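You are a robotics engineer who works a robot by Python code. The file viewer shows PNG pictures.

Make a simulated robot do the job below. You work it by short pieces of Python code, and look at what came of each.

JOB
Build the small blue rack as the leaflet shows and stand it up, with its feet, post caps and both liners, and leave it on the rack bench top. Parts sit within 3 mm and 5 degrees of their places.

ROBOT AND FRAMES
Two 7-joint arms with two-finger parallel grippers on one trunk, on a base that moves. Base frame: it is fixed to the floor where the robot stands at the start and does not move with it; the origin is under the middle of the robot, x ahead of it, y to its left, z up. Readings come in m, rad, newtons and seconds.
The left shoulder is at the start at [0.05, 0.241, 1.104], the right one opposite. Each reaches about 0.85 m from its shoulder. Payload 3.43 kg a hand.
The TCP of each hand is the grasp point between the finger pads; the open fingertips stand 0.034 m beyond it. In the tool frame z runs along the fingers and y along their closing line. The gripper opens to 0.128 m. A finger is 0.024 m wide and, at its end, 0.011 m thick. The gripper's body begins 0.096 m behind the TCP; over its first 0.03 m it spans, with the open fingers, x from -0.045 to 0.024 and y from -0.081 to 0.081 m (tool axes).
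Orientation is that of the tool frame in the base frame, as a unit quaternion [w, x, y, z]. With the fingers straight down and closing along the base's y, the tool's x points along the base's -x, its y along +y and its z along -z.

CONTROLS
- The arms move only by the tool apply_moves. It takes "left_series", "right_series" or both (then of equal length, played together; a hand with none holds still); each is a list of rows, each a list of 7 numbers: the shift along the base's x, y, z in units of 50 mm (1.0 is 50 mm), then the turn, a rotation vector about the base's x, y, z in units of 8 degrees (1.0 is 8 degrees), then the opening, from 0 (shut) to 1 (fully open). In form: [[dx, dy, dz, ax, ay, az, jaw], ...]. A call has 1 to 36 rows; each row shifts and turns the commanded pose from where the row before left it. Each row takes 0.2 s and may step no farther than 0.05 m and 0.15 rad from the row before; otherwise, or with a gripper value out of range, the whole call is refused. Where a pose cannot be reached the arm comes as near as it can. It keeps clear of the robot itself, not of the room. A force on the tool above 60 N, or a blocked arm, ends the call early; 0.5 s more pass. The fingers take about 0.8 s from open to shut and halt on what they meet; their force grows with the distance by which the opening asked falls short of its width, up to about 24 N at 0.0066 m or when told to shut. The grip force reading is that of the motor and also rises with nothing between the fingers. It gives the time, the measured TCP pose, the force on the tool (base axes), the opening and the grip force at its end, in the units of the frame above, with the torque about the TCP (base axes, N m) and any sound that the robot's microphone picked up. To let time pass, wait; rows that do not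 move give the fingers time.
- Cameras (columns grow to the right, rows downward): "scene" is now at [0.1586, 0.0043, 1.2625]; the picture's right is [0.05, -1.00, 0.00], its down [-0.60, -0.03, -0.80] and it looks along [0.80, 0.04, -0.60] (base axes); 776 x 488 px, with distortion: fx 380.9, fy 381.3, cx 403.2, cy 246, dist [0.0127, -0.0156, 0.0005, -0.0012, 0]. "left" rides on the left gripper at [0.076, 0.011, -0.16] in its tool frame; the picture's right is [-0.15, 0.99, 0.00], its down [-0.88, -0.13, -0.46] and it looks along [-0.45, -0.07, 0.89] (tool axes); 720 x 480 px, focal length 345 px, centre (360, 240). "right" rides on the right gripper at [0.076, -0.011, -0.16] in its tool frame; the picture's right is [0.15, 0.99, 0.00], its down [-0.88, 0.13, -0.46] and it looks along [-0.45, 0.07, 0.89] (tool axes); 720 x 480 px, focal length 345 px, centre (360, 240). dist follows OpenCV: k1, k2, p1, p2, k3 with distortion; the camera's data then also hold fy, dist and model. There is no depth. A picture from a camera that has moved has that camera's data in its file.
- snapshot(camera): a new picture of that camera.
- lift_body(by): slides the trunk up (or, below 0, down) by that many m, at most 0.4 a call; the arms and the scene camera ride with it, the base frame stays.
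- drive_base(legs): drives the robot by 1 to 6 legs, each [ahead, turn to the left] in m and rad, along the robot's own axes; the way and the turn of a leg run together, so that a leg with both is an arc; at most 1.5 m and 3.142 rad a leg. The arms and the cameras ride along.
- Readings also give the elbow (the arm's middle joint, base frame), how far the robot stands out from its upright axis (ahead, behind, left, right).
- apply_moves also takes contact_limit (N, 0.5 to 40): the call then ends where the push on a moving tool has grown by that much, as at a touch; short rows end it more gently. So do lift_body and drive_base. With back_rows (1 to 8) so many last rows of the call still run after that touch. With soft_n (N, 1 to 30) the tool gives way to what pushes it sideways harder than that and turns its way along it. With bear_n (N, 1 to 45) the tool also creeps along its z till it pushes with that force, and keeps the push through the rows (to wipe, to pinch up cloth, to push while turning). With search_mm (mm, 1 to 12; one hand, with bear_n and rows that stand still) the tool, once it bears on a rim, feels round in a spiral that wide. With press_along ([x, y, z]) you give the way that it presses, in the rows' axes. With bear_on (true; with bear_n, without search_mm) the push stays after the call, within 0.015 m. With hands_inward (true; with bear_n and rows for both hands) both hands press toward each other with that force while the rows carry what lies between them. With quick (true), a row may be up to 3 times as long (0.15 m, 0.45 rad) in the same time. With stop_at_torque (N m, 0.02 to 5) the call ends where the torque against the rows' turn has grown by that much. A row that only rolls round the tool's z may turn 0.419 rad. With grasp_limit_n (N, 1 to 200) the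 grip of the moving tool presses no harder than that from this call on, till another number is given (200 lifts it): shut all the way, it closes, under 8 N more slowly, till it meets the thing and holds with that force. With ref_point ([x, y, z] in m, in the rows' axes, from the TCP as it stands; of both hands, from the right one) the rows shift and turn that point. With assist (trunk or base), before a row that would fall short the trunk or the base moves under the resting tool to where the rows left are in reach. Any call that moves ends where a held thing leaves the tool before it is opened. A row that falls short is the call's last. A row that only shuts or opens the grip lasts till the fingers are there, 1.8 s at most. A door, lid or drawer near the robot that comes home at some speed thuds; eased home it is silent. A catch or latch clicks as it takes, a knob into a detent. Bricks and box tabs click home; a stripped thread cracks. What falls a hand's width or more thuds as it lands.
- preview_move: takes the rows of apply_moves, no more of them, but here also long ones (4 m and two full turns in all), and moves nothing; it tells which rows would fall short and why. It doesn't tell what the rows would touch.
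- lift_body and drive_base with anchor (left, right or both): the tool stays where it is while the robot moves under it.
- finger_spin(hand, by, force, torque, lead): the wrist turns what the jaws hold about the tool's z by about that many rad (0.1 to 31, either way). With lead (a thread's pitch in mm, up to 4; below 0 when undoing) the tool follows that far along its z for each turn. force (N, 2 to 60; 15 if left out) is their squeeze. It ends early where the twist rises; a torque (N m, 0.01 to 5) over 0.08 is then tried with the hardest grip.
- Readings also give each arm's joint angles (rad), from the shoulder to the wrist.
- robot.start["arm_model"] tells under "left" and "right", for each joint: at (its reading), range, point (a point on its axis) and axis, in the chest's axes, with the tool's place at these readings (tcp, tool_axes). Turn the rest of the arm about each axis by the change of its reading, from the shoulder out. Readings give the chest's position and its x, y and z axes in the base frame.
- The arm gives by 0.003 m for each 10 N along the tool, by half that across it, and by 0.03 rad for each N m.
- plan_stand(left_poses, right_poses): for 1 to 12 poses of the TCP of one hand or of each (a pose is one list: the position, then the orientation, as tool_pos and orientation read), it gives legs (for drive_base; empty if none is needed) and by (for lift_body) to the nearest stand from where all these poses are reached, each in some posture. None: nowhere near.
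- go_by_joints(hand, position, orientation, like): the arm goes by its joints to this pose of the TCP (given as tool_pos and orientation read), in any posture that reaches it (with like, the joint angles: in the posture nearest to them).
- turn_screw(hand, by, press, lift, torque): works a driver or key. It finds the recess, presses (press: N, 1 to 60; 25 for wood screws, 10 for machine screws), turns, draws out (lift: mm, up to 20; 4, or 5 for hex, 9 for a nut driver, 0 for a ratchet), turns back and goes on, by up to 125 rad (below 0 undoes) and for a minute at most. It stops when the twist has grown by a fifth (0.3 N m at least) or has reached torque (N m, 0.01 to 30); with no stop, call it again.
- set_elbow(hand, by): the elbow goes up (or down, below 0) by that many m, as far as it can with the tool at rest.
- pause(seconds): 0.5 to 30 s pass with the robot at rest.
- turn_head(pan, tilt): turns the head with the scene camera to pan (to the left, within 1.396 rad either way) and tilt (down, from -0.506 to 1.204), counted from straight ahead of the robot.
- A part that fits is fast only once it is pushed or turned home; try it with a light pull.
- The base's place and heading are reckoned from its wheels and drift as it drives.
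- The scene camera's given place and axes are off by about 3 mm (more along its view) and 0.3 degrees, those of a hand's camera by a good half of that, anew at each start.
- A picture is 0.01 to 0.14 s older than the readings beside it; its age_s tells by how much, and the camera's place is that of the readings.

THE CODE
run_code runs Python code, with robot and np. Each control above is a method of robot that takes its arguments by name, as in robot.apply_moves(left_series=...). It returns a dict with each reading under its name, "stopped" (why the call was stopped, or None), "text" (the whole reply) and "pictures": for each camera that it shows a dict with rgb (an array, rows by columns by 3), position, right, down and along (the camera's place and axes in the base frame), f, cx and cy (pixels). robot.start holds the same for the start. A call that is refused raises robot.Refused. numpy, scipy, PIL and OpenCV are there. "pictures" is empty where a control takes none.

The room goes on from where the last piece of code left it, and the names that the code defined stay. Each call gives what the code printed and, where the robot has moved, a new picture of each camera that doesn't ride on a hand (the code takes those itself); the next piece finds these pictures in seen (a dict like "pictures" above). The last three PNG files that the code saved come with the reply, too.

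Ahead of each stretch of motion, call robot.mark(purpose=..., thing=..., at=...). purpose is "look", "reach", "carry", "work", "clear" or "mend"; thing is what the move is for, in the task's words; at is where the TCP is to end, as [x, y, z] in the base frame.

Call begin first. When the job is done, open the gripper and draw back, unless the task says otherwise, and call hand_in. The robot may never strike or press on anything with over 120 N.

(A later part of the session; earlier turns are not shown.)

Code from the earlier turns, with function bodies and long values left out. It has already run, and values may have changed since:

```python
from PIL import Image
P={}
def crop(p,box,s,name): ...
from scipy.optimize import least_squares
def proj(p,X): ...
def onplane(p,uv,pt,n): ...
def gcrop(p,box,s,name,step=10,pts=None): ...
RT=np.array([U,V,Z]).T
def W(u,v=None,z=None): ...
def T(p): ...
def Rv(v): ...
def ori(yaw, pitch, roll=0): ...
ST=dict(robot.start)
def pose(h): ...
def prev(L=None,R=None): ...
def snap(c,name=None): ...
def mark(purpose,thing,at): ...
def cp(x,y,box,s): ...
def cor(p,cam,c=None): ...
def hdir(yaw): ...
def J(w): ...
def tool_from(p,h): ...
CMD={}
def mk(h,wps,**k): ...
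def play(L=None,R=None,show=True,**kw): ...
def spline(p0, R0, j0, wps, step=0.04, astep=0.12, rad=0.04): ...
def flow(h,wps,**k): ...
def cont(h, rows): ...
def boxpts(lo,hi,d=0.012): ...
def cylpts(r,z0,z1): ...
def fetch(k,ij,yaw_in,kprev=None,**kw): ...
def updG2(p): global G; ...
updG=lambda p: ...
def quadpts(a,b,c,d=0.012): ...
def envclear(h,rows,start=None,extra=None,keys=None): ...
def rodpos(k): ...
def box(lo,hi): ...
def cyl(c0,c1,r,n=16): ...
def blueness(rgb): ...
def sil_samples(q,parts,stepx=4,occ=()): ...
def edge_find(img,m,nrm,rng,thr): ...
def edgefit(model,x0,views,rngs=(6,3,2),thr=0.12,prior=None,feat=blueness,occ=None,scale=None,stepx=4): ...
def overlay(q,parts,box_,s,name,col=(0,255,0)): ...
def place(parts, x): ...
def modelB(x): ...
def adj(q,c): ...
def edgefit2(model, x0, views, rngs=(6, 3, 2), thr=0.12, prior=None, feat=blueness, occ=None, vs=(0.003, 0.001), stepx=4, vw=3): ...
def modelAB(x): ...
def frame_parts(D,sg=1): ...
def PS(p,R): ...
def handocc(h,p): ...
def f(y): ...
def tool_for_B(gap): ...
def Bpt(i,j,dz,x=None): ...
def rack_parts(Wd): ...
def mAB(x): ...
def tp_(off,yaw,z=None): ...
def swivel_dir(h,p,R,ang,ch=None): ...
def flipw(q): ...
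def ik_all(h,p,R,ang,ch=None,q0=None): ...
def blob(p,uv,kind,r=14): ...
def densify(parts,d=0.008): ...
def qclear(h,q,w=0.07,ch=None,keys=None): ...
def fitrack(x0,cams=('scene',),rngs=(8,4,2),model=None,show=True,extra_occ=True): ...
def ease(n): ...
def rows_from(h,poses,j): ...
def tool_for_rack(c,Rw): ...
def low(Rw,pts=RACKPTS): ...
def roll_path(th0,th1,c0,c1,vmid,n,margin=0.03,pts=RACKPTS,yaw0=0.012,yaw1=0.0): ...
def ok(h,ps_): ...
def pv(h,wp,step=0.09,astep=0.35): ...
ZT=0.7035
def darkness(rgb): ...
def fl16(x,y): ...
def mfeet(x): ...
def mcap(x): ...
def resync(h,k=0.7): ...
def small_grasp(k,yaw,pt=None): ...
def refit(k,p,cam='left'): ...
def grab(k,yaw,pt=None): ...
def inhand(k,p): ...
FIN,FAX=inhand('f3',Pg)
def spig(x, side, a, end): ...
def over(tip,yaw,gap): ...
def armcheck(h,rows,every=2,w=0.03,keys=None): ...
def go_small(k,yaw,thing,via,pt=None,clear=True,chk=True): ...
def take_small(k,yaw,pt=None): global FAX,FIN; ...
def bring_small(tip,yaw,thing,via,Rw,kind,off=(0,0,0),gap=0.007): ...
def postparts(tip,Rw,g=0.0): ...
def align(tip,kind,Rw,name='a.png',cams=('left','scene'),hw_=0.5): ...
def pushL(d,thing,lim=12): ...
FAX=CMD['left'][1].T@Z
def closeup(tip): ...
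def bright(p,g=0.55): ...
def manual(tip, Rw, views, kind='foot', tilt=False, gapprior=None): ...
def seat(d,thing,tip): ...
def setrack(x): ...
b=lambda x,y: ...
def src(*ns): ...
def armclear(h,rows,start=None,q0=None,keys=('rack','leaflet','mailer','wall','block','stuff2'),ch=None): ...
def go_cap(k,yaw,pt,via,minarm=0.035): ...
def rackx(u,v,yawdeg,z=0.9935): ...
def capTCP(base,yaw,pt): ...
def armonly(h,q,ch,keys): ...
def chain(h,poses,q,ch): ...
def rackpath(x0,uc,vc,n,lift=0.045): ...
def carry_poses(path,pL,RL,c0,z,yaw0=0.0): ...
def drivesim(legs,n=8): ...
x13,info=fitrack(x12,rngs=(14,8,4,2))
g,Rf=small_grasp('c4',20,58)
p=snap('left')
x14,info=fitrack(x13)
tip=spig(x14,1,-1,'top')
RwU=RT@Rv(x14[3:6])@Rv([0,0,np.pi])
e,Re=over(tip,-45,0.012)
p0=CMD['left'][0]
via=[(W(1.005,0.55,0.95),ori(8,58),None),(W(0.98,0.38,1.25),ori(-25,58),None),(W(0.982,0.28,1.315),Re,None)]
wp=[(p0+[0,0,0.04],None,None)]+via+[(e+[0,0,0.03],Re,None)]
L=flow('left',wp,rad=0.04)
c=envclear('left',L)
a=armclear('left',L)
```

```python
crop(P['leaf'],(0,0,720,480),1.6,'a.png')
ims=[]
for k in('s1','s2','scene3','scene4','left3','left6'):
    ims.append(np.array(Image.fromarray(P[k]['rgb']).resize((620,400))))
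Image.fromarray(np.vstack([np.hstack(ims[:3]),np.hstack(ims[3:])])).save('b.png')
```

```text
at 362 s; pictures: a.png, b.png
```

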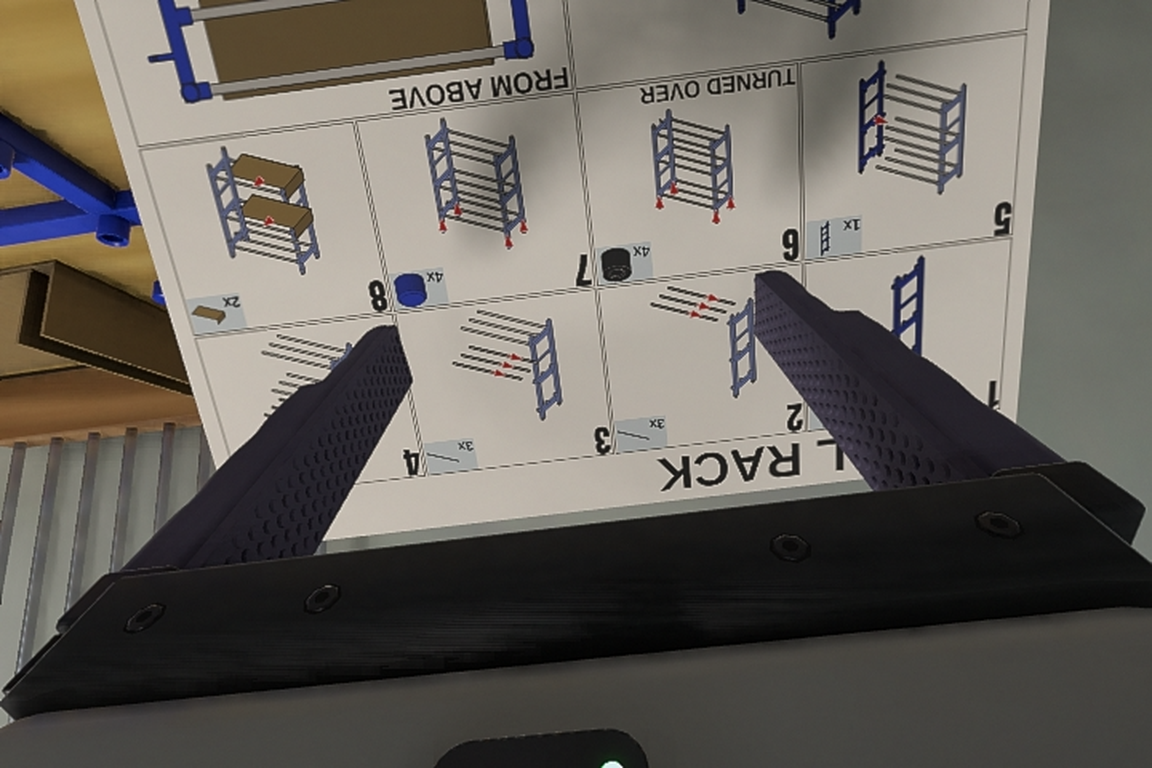

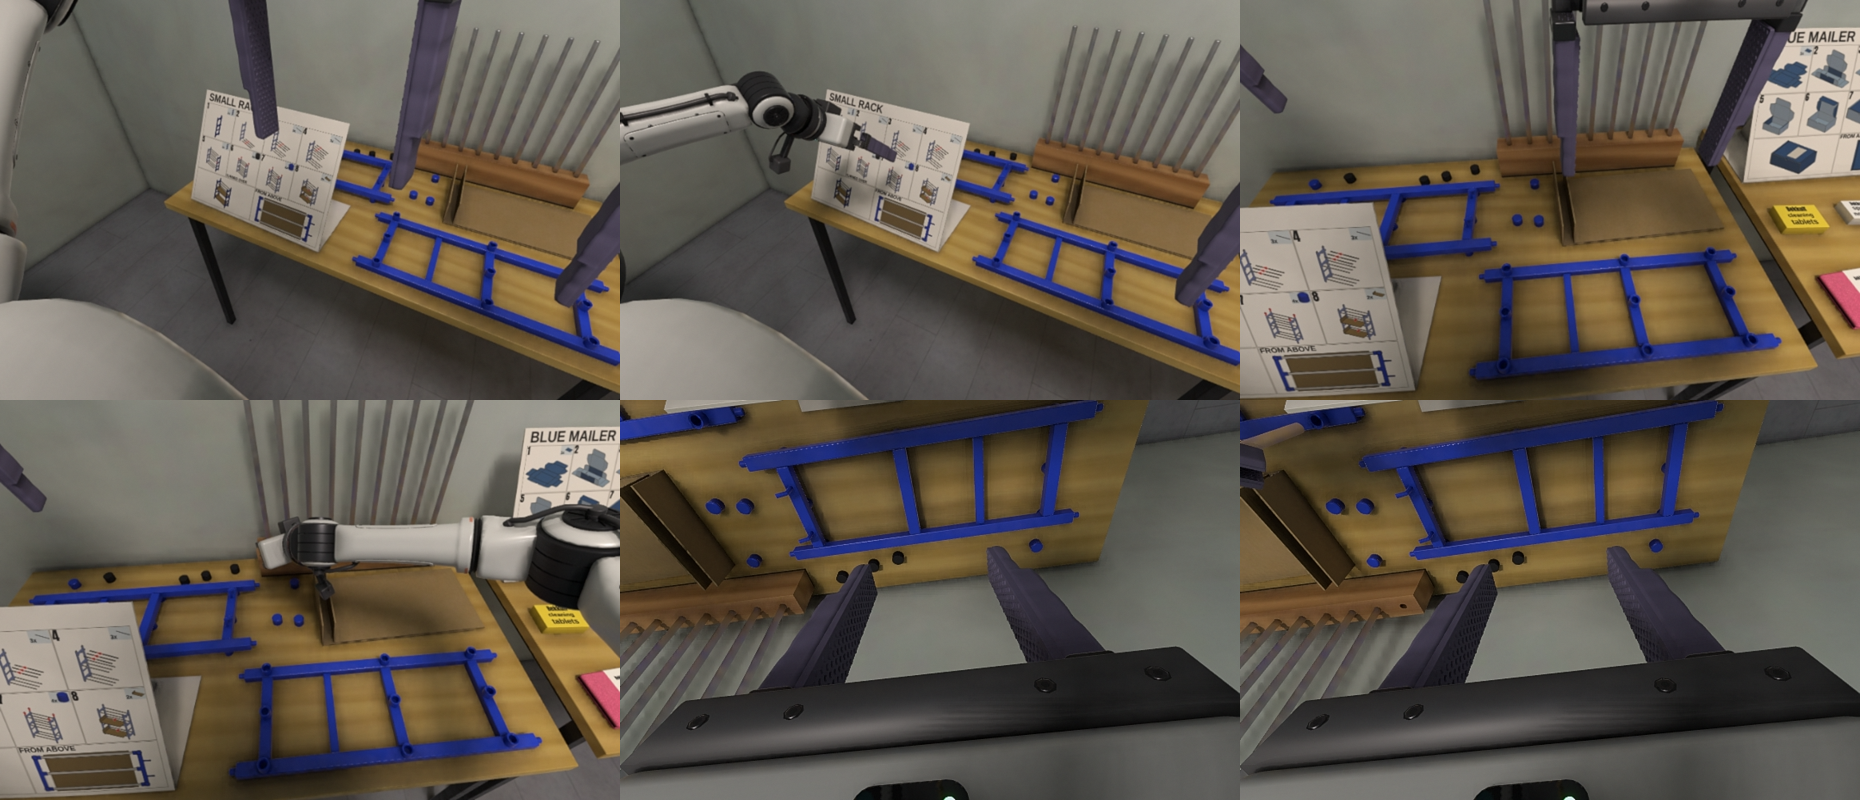

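```python
a=np.array(Image.fromarray(P['leaf']['rgb']).crop((70,0,370,100)).resize((1500,500),Image.BICUBIC))[::-1,::-1]
b=np.array(Image.fromarray(P['leaf']['rgb']).crop((100,70,240,190)).resize((700,600),Image.BICUBIC))[::-1,::-1]
Image.fromarray(a).save('a.png'); Image.fromarray(np.ascontiguousarray(b)).save('b.png')
gcrop(P['scene4'],(20,410,180,488),9,'c.png')
```

```text
at 362 s; pictures: a.png, b.png, c.png
```

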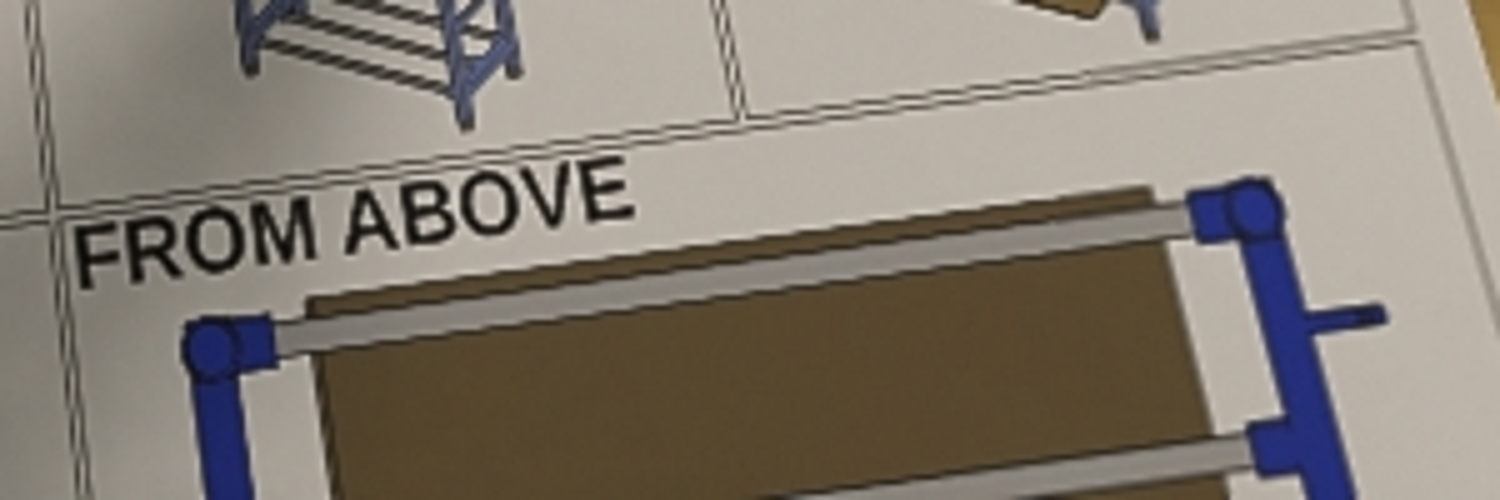

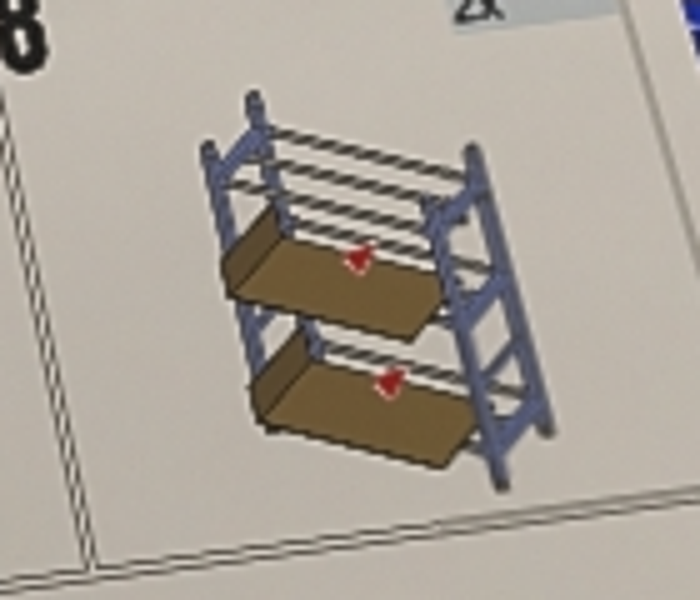

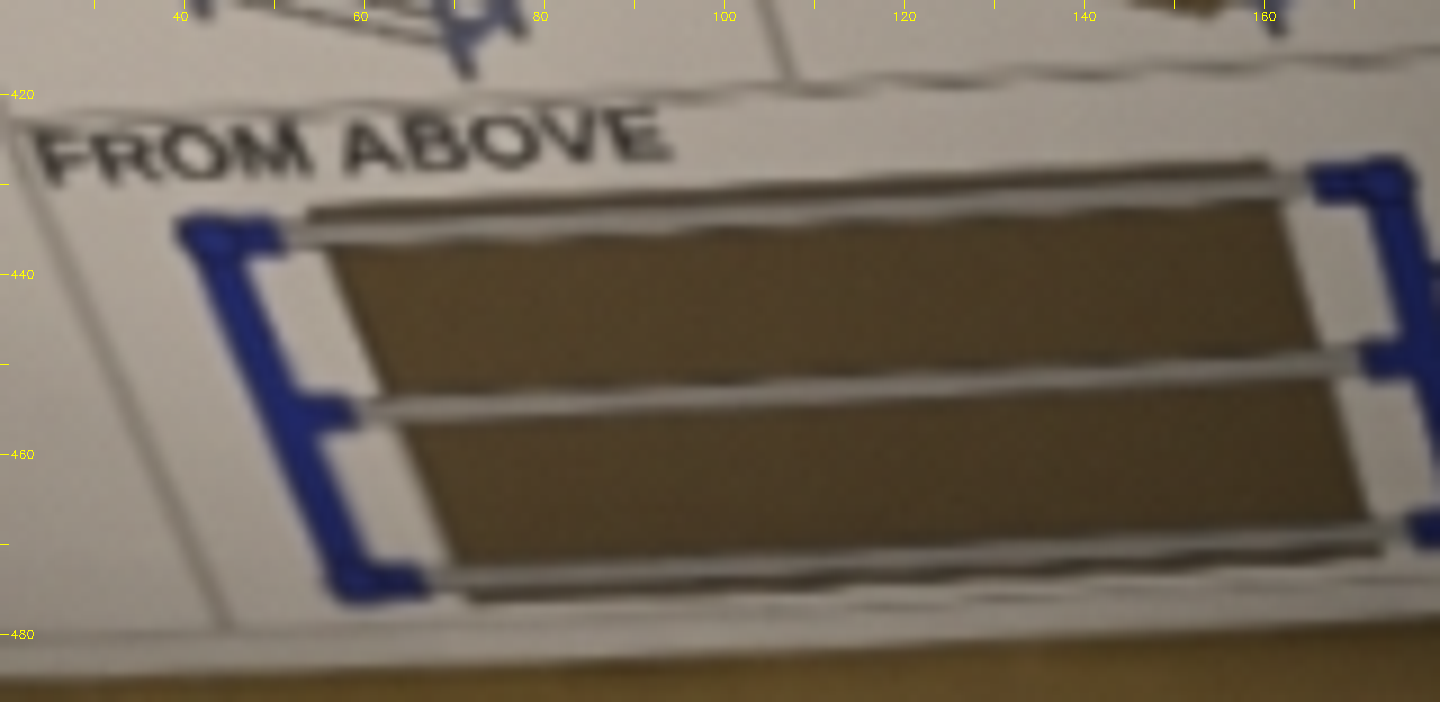

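```python
ps=snap('scene'); P['linS2']=ps; pr=snap('right'); P['linS2R']=pr
gcrop(bright(ps,0.7),(430,275,660,400),6,'a.png')
gcrop(bright(P['linS1b'],0.7),(310,240,515,355),7,'b.png')
crop(bright(pr,0.7),(0,0,720,480),1.5,'c.png')
```

```text
at 362 s; pictures: a.png, b.png, c.png
```

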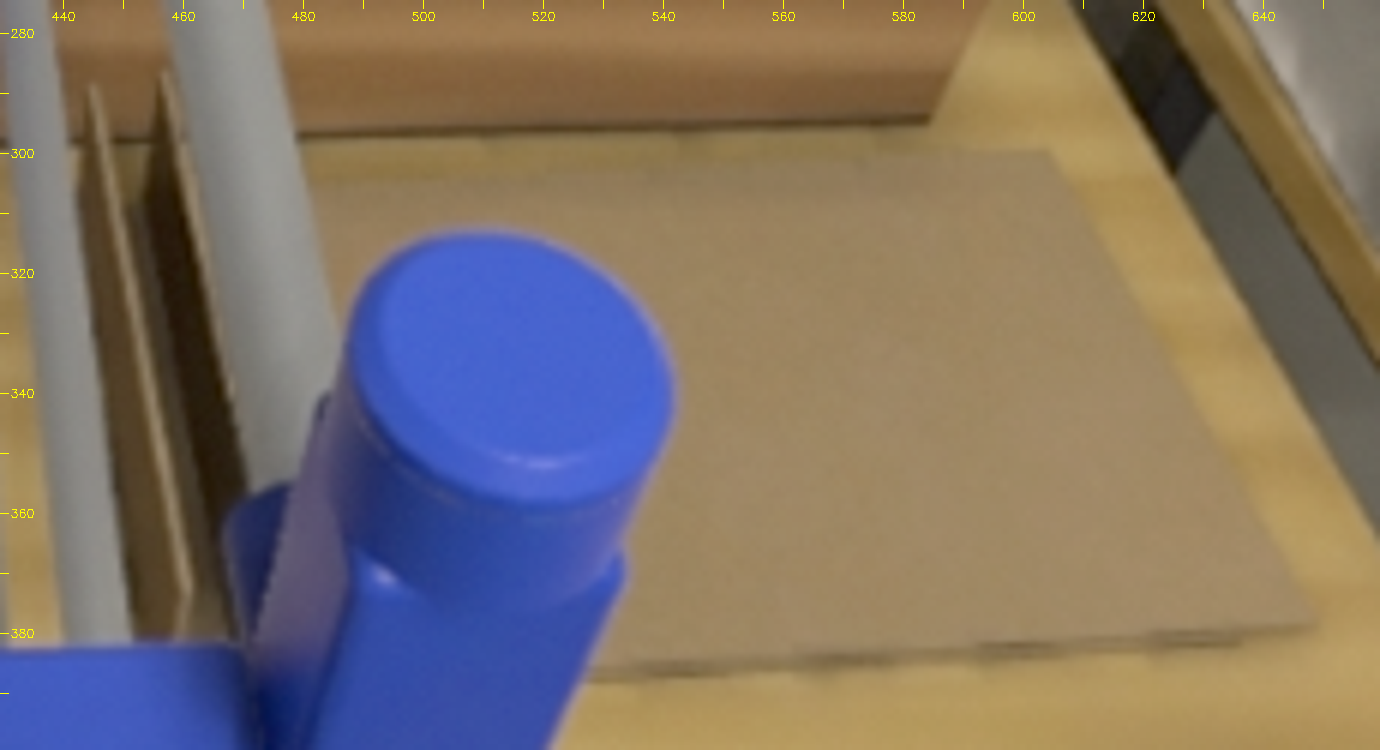

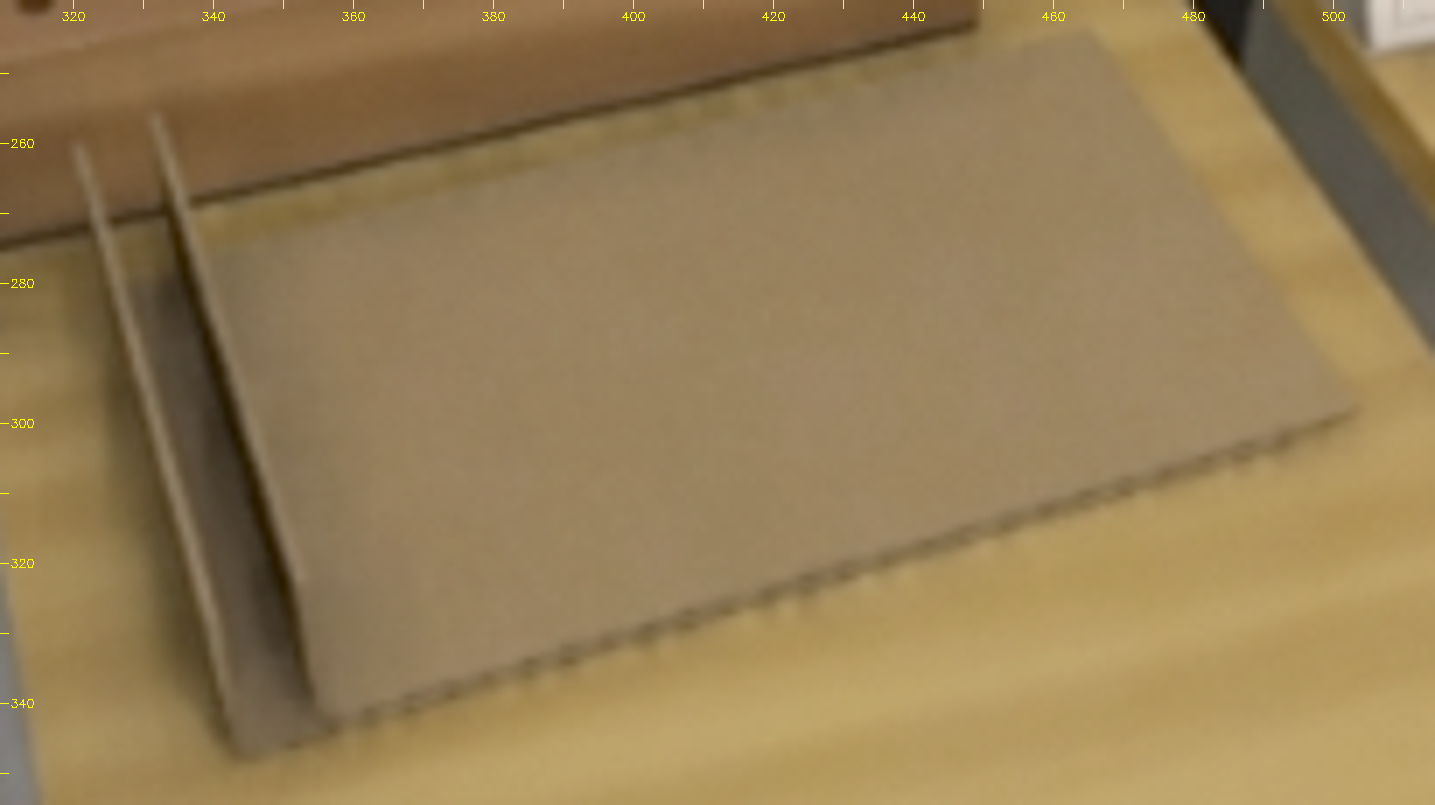

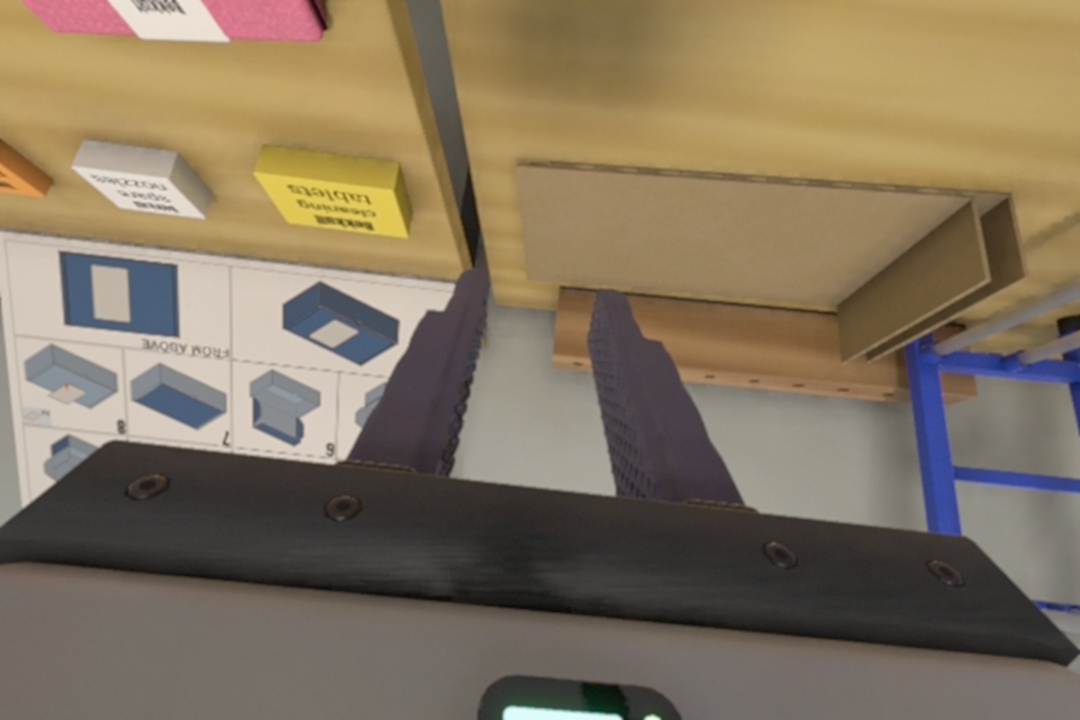

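```python
gcrop(bright(pr,0.8),(540,115,700,255),8,'a.png'); gcrop(bright(pr,0.8),(330,95,410,200),8,'b.png')
```

```text
at 362 s; pictures: a.png, b.png
```

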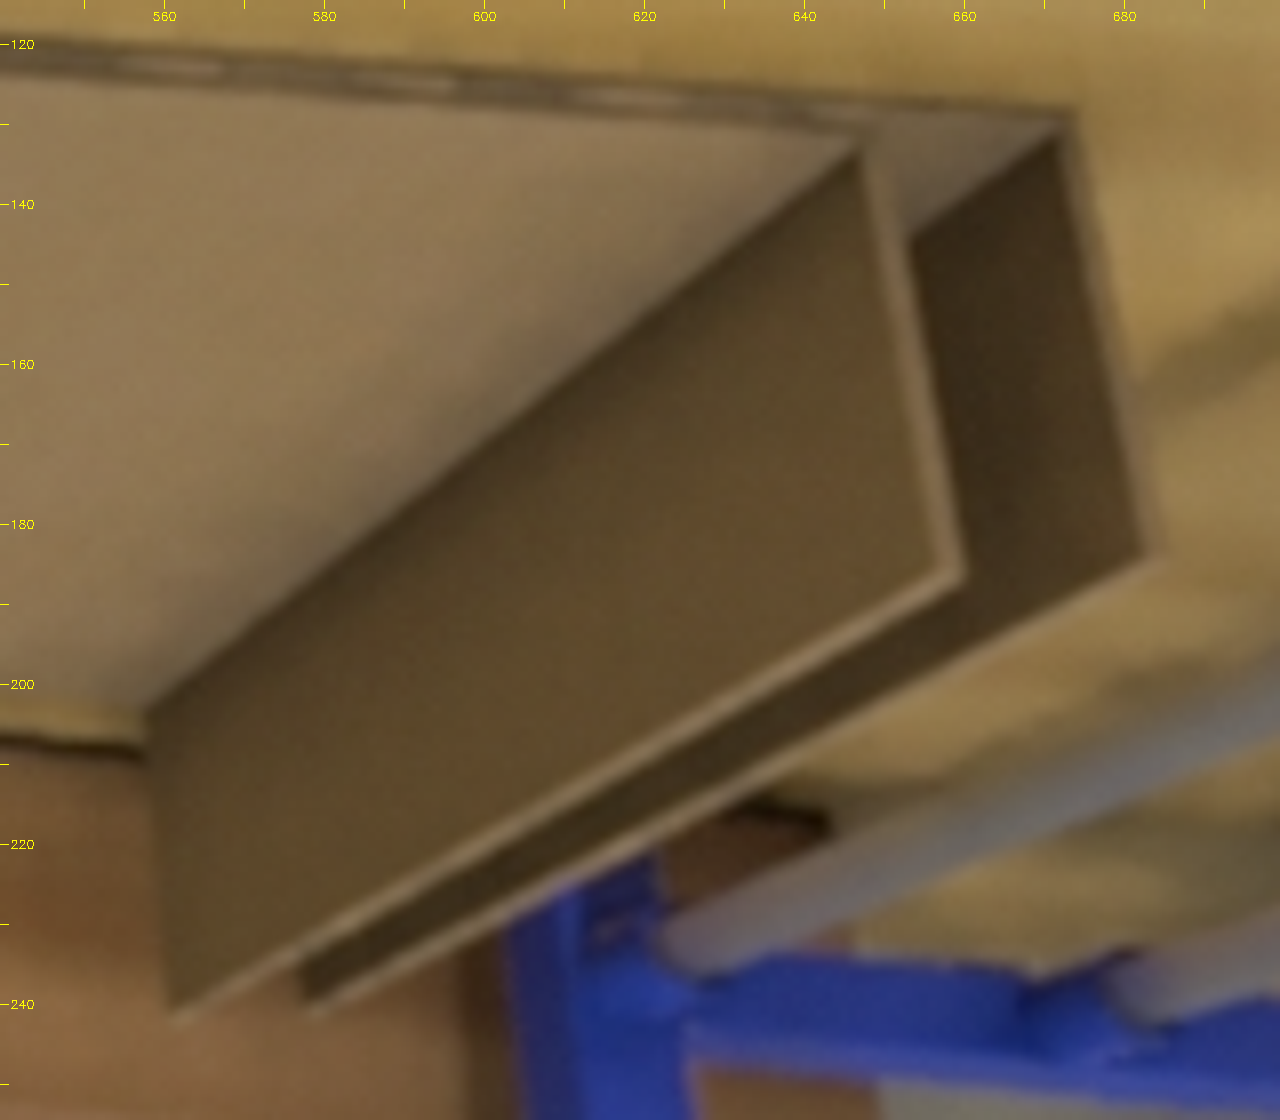

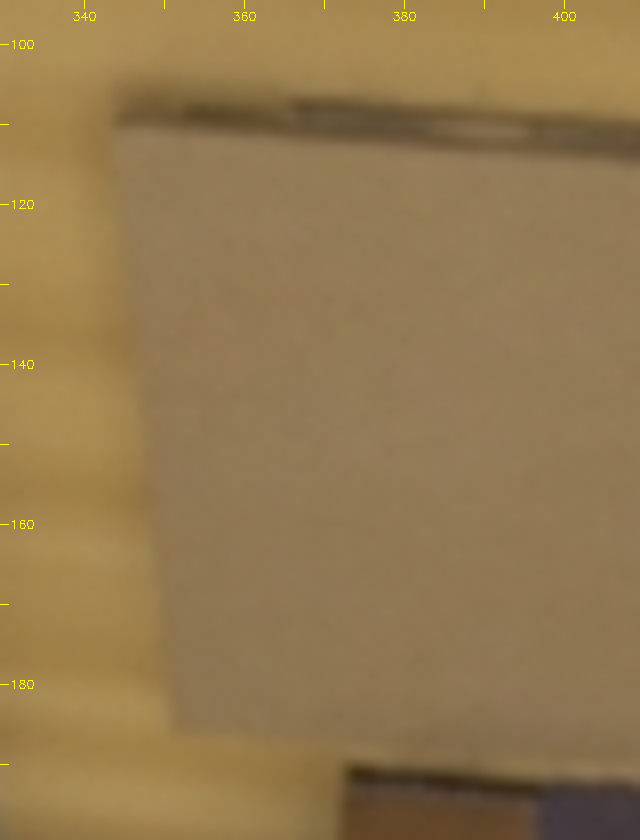

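```python
def lpt(dim,sx,sy,lev):
    L_,W_,t_,H_=dim
    x={'o':-L_/2,'i':-L_/2+t_,'m':-L_/2+t_/2,'e':L_/2}[sx]; z={'b':0,'t':t_,'H':H_}[lev]
    return np.array([x,sy*W_/2,z])
qr=cor(pr,'right'); qs=cor(ps,'scene'); q1=cor(P['linS1b'],'scene')
ba=(540,115);bb=(330,95);bs=(430,275);b1=(310,240)
OB=[(0,0,('i',-1,'t'),cp(860,146,ba,8)),(0,0,('i',1,'t'),cp(146,714,ba,8)),(0,0,('i',-1,'H'),cp(942,564,ba,8)),(0,0,('o',-1,'H'),cp(966,578,ba,8)),(0,0,('i',1,'H'),cp(166,1014,ba,8)),
(0,0,('e',-1,'t'),cp(112,125,bb,8)),(0,0,('e',1,'t'),cp(172,732,bb,8)),
(0,1,('i',-1,'t'),cp(1058,131,ba,8)),(0,1,('i',-1,'H'),cp(1146,550,ba,8)),(0,1,('i',1,'H'),cp(305,1008,ba,8)),(0,1,('e',-1,'b'),cp(292,97,bb,8)),
(1,0,('m',1,'H'),cp(164,72,bs,6)),(1,0,('e',1,'t'),cp(1048,150,bs,6)),(1,0,('e',-1,'t'),cp(1322,622,bs,6)),(1,1,('m',1,'H'),cp(93,86,bs,6)),(1,1,('m',-1,'H'),cp(188,592,bs,6)),(1,1,('e',-1,'b'),cp(1240,645,bs,6)),
(2,0,('m',1,'H'),cp(155,115,b1,7)),(2,0,('m',-1,'H'),cp(302,585,b1,7)),(2,0,('e',1,'t'),cp(1090,30,b1,7)),(2,0,('e',-1,'t'),cp(1360,405,b1,7)),(2,0,('i',-1,'t'),cp(322,716,b1,7)),(2,1,('m',1,'H'),cp(77,146,b1,7))]
VS=[qr,qs,q1]
def lw(x4,pt): return W(np.array(x4[:3])+Rv([0,0,x4[3]])@pt)
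def f(x):
    dim=x[:4]; pu=[x[4],x[5],ZT+dim[2],x[6]]; pl_=[x[7],x[8],ZT,x[9]]; res=[]
    for vi,li,key,uv in OB:
        res+=list(proj(adj(VS[vi],x[10+6*vi:16+6*vi]),lw((pu,pl_)[li],lpt(dim,*key)))-uv)
    sg=np.array([[0.002]*3+[0.001]*3,[0.002]*3+[0.001]*3,[0.008]*3+[0.006]*3]).ravel()
    return np.r_[res,x[10:]/sg*0.5,(dim[2]-0.003)/0.0005*0.5]
s=least_squares(f,np.r_[0.345,0.186,0.003,0.066,0.905,-0.205,-np.pi/2,0.905,-0.18,-np.pi/2,np.zeros(18)],x_scale=0.001)
print(s.x[:4],s.x[4:7],s.x[7:10],np.degrees(s.x[[6,9]]),s.fun[:2*len(OB)].round(1),(s.x[10:]*1000).round(1))
LD=s.x[:4].copy(); LU=np.array([s.x[4],s.x[5],ZT+LD[2],s.x[6]]); LL=np.array([s.x[7],s.x[8],ZT,s.x[9]])
for n,x4 in(('up',LU),('low',LL)): print(n,T(lw(x4,lpt(LD,'m',-1,'H'))),T(lw(x4,lpt(LD,'m',1,'H'))))
```

```text
[0.3384 0.1883 0.0031 0.0676] [ 0.911  -0.1971 -1.5474] [ 0.9086 -0.1725 -1.5463] [-88.6604 -88.5975] [ 0.4 -0.  -0.4 -0.2 -0.2  0.5 -0.1 -1.   0.1  0.1  0.3  0.3  0.   0.1  0.2 -0.   0.2  0.6 -0.3  0.  -0.3 -0.2  0.1  0.3  0.5 -0.4 -0.2  0.2  0.1
  0.3 -0.2  0.3 -0.2 -0.4 -0.2  0.3 -0.4 -0.4  0.1 -0.4 -0.1  0.4  0.4  0.1  0.2  0.1] [-1.3 -0.5  1.1 -0.1  1.1 -0.  -0.9  0.3 -0.7  0.   0.5  0.   0.2  4.7 -1.  -0.5  0.2  1.4]
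up [ 0.813  -0.0317  0.7742] [ 1.0013 -0.0273  0.7742]
low [ 0.8103 -0.0072  0.7711] [ 0.9986 -0.0025  0.7711]
at 362 s; pictures: none, as the robot has not moved
```

```python
gcrop(bright(pr,0.6),(220,165,340,325),7,'a.png'); gcrop(bright(pr,0.6),(380,180,500,340),7,'b.png')
```

```text
at 362 s; pictures: a.png, b.png
```

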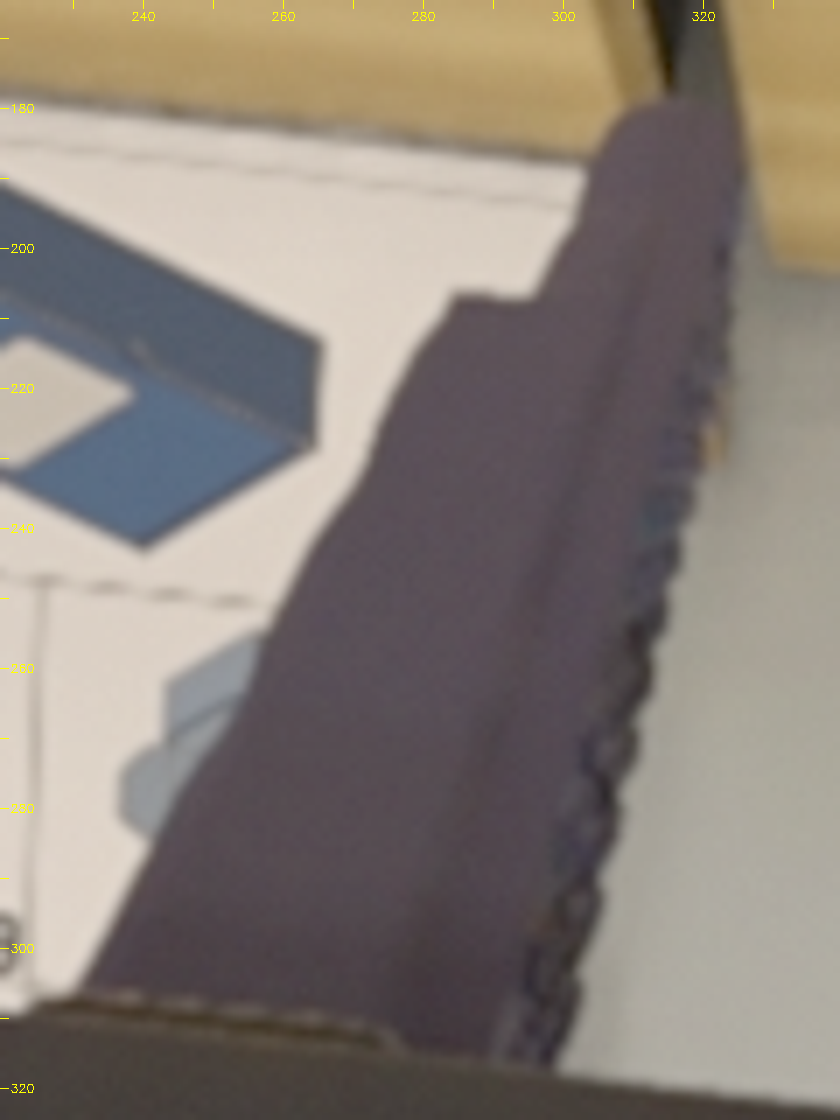

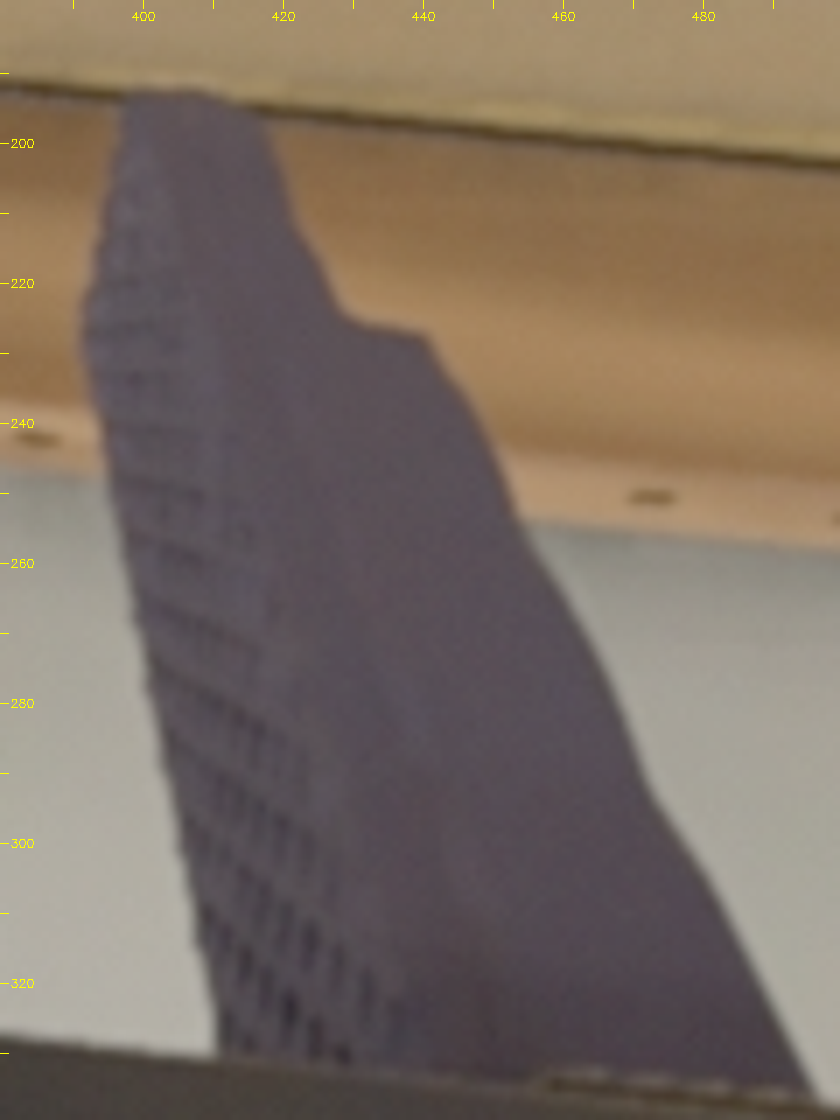

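```python
tp,Rt=tool_from(pr,'right'); print(ST['right_gripper_width'])
def ft(uv): return ((onplane(qr,uv,tp+0.012*Rt[:,0],Rt[:,0])-tp)@Rt*1000).round(1)[1:]
for b_,pts in(((220,165),[(725,100),(625,108),(585,175),(535,298),(455,292),(400,380),(365,465),(270,620),(230,730),(80,985),(700,290),(600,700),(500,1020)]),((380,180),[(128,92),(258,112),(285,190),(345,316),(428,335),(480,420),(520,520),(600,660),(650,790),(815,1095),(200,330),(400,1010)])):
    print([tuple(ft(cp(*p_,b_,7))) for p_ in pts])
```

```text
0.0399
[(np.float64(-23.9), np.float64(35.4)), (np.float64(-31.4), np.float64(29.7)), (np.float64(-32.1), np.float64(13.1)), (np.float64(-31.8), np.float64(-11.0)), (np.float64(-36.8), np.float64(-11.8)), (np.float64(-37.3), np.float64(-25.9)), (np.float64(-36.8), np.float64(-37.3)), (np.float64(-37.5), np.float64(-54.7)), (np.float64(-36.7), np.float64(-64.6)), (np.float64(-37.3), np.float64(-82.9)), (np.float64(-21.7), np.float64(-5.8)), (np.float64(-21.0), np.float64(-58.2)), (np.float64(-21.5), np.float64(-82.1))]
[(np.float64(19.2), np.float64(29.9)), (np.float64(30.0), np.float64(29.5)), (np.float64(29.5), np.float64(12.3)), (np.float64(30.0), np.float64(-10.0)), (np.float64(35.4), np.float64(-11.3)), (np.float64(36.1), np.float64(-23.5)), (np.float64(35.5), np.float64(-36.2)), (np.float64(36.2), np.float64(-50.7)), (np.float64(35.4), np.float64(-62.3)), (np.float64(36.1), np.float64(-82.8)), (np.float64(19.4), np.float64(-15.6)), (np.float64(19.4), np.float64(-80.5))]
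at 362 s; pictures: none, as the robot has not moved
```

```python
def handparts(h,w):
    sy=0.011 if h=='left' else -0.011
    f=np.vstack([boxpts([-0.012,w/2,-0.011],[0.012,w/2+0.011,0.034],0.004),boxpts([-0.012,w/2,-0.096],[0.012,w/2+0.017,-0.011],0.006)])
    return {'fing':np.vstack([f,f*[1,-1,1]]),'body':boxpts([-0.045,-0.085,-0.16],[0.026,0.085,-0.096]),'wrist':cylpts(0.05,-0.28,-0.16),'cam':boxpts([0.05,sy-0.025,-0.195],[0.105,sy+0.025,-0.145])}
PL=45
def liner_grasp(x4,ins=0.006,dn=0.012):
    return lw(x4,lpt(LD,'m',-1,'H')+[0,ins,-dn]),ori(np.degrees(x4[3])+90,PL)
g,Rg=liner_grasp(LU); print(T(g))
hov=g+W(-0.012,0,0.046)
Rr=flow('right',[(W(0.77,-0.14,0.83),Rg,J(0.02)),(hov+W(0,-0.02,0.003),Rg,J(0.012)),(hov,Rg,J(0.010))],rad=0.03)
print(envclear('right',Rr),armclear('right',Rr,keys=('rack','stuff2','bench2','mailer')))
p0=CMD['left'][0]; clr=mk('left',[(None,None,J(0.036)),(p0+[0,0,0.03],None,None,0.015)]); st=cont('left',clr)
pLp,RLp=W(0.79,0.26,1.27),ori(-90,75)
L=spline(*st,[(W(0.93,0.25,1.30),None,None),(pLp,RLp,J(0.01))],rad=0.03)
print(envclear('left',L,start=st),armclear('left',L,start=st)); prev(L=clr+L,R=Rr)
```

```text
[ 0.819  -0.0316  0.7622]
{'tabs': (0.003, 'fing'), 'rack': (0.031, 'wrist'), 'table': (0.073, 'fing')} ({'rack': (0.043, 'fore', 8)}, np.float64(0.0), array([ 1.18,  0.44, -1.95,  1.84,  0.19, -1.12,  1.69]))
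{'rack': (0.037, 'fing'), 'wall': (0.076, 'body')} ({'rack': (0.118, 'upper', 0)}, np.float64(0.0), array([ 2.21,  0.92, -1.5 ,  1.62,  2.17, -1.87, -0.44]))
12 rows: every row is in reach
at 362 s; pictures: scene
```

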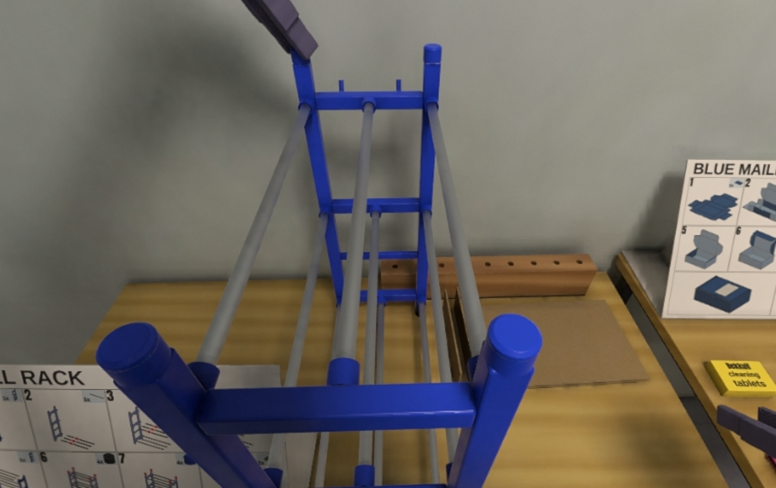

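```python
hov=g+W(-0.012,0,0.056)
Rr=flow('right',[(W(0.77,-0.14,0.84),Rg,J(0.02)),(hov+W(0,-0.02,0.003),Rg,J(0.012)),(hov,Rg,J(0.010))],rad=0.03)
L=spline(*st,[(W(0.93,0.25,1.30),None,None),(pLp,RLp,None)],rad=0.03)
c=envclear('right',Rr); print(c); assert c['rack'][0]>0.02
mark("clear","post cap",p0+[0,0,0.03]); play(L=clr,show=False)
mark("reach","liner",g); r=play(L=L,R=Rr)
print(qclear('right',ST['right_joint angles'],0.01))
pr=snap('right'); pl=snap('left'); P['h1R']=pr
def linerparts(x4,R3=None):
    L_,W_,t_,H_=LD; Rm=Rv([0,0,x4[3]]) if R3 is None else R3
    return [(Pp@Rm.T+np.array(x4[:3]))@RT.T for Pp in(box([-L_/2,-W_/2,0],[L_/2,W_/2,t_]),box([-L_/2,-W_/2,0],[-L_/2+t_,W_/2,H_]))]
qr=cor(pr,'right'); pts=[lw(x4,lpt(LD,sx,sy,lv)) for x4 in(LU,LL) for sx in'oi' for sy in(-1,1) for lv in'tH']
gcrop(bright(pr,0.7),(290,40,470,260),5,'a.png',pts=proj(qr,pts)); crop(bright(pl,0.8),(0,0,720,480),1.8,'b.png')
```

```text
{'tabs': (0.009, 'fing'), 'rack': (0.025, 'body')}
t 366.1 stopped: None
  left T [0.7906 0.2612 1.269 ] z [ 0.002  -0.2547 -0.967 ] y [ 1.     -0.0025  0.0027] F [0.1 0.2 0.1] M [-0.   -0.01  0.  ] w 0.0361 gf 0.1 
     elbow [0.6558 0.5348 1.3325] q [2.192, 0.93, -1.477, 1.635, 2.155, -1.881, -0.436]
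  right T [ 0.8044 -0.0311  0.8201] z [ 0.7095  0.0107 -0.7046] y [-0.0155  0.9999 -0.0004] F [-0.5  0.4  0.3] M [ 0.05 -0.03  0.01] w 0.0102 gf 0.1 
     elbow [ 0.5694 -0.2954  1.1108] q [1.232, 0.428, -1.981, 1.874, 0.213, -1.152, 1.728]
  > left joints allow a turn about the tool's z of: [2.618, -3.84]
  > right joints allow a turn about the tool's z of: [2.618, -5.411]
   read-cmd mm [ 0.6  1.2 -1. ] mrad [ 4.3 -2.7 -2.5]
   read-cmd mm [-2.6  0.5  1.9] mrad [-0.3 -3.5 -7.9]
{'tabs': (0.009, 'fing'), 'rack': (0.026, 'body')}
at 366 s; pictures: scene, a.png, b.png
```

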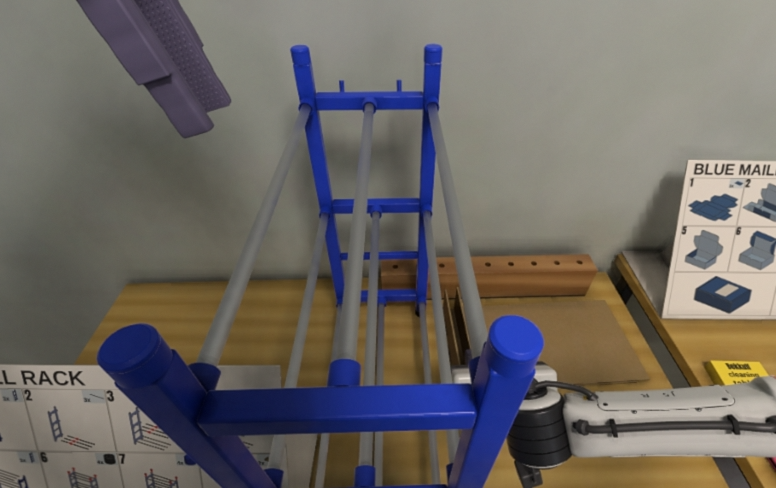

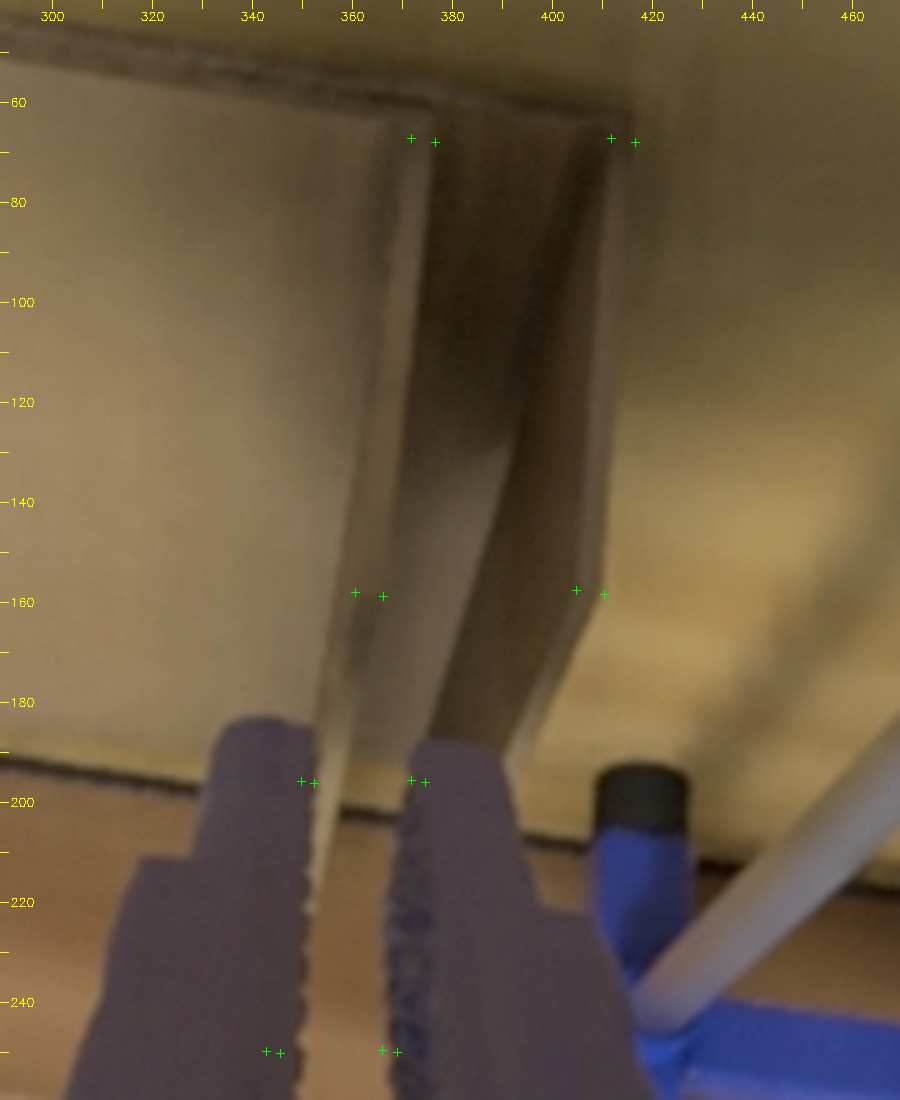

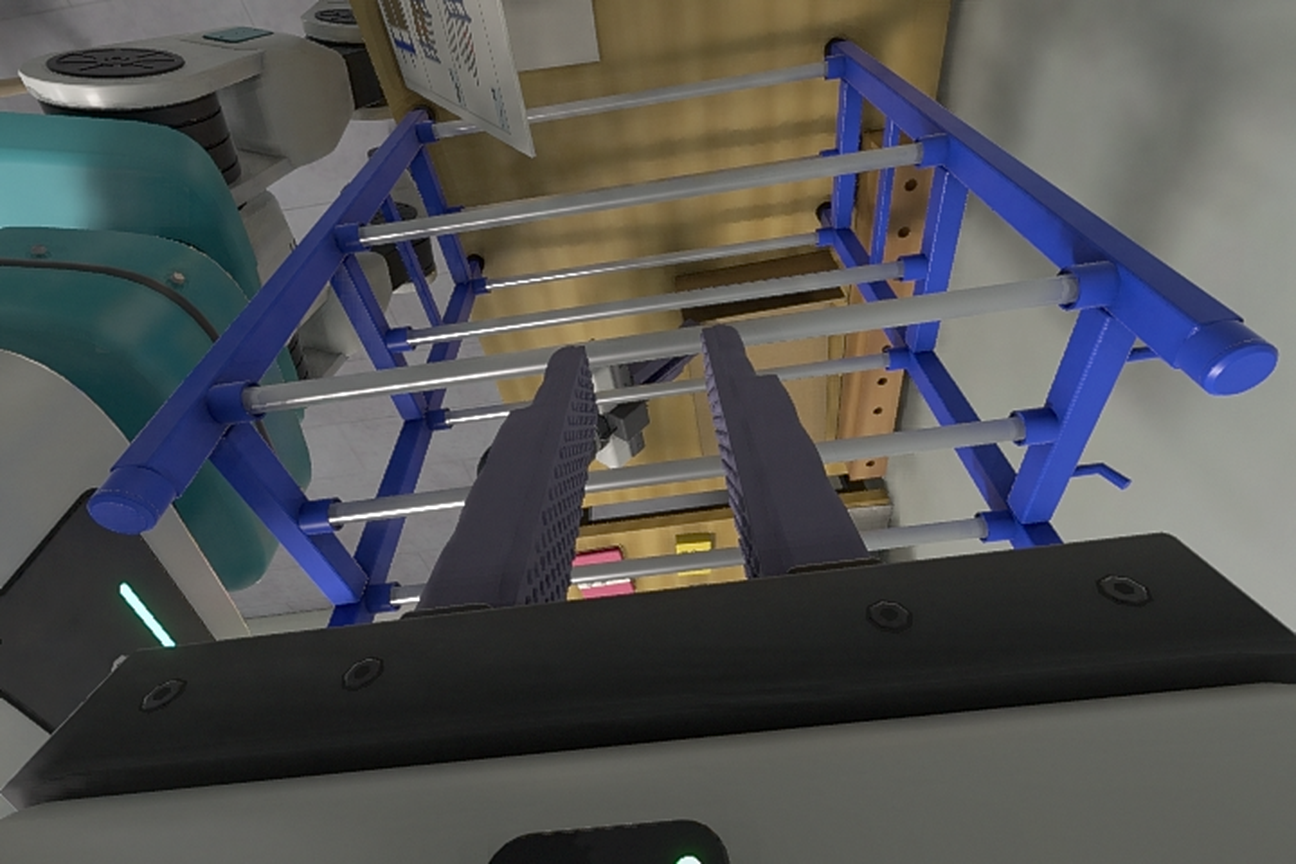

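```python
e=pose('right')[0]-CMD['right'][0]
tgt=g+W(-0.001,-0.0006,0)-0.6*e
r=play(R=mk('right',[(tgt+W(-0.009,0,0.04),Rv([0,0,0.005])@Rg,None,0.01),(tgt,None,None,0.005)]),contact_limit=3)
assert not r['stopped']
pr=snap('right'); gcrop(bright(pr,0.7),(270,100,470,330),4.5,'a.png')
```

```text
t 369.0 stopped: None
  right T [ 0.8198 -0.0335  0.7633] z [ 0.7081  0.0184 -0.7059] y [-0.0263  0.9997 -0.0004] F [ 0.4 -0.4 -1.7] M [-0.01 -0.04  0.01] w 0.0102 gf 0.0 
     elbow [ 0.566  -0.2838  1.0837] q [1.133, 0.382, -2.007, 1.676, 0.119, -1.019, 1.756]
  > right joints allow a turn about the tool's z of: [2.618, -5.236]
   read-cmd mm [ 0.3 -1.1  2.2] mrad [-0.4 -1.7 -2.1]
at 369 s; pictures: scene, a.png
```

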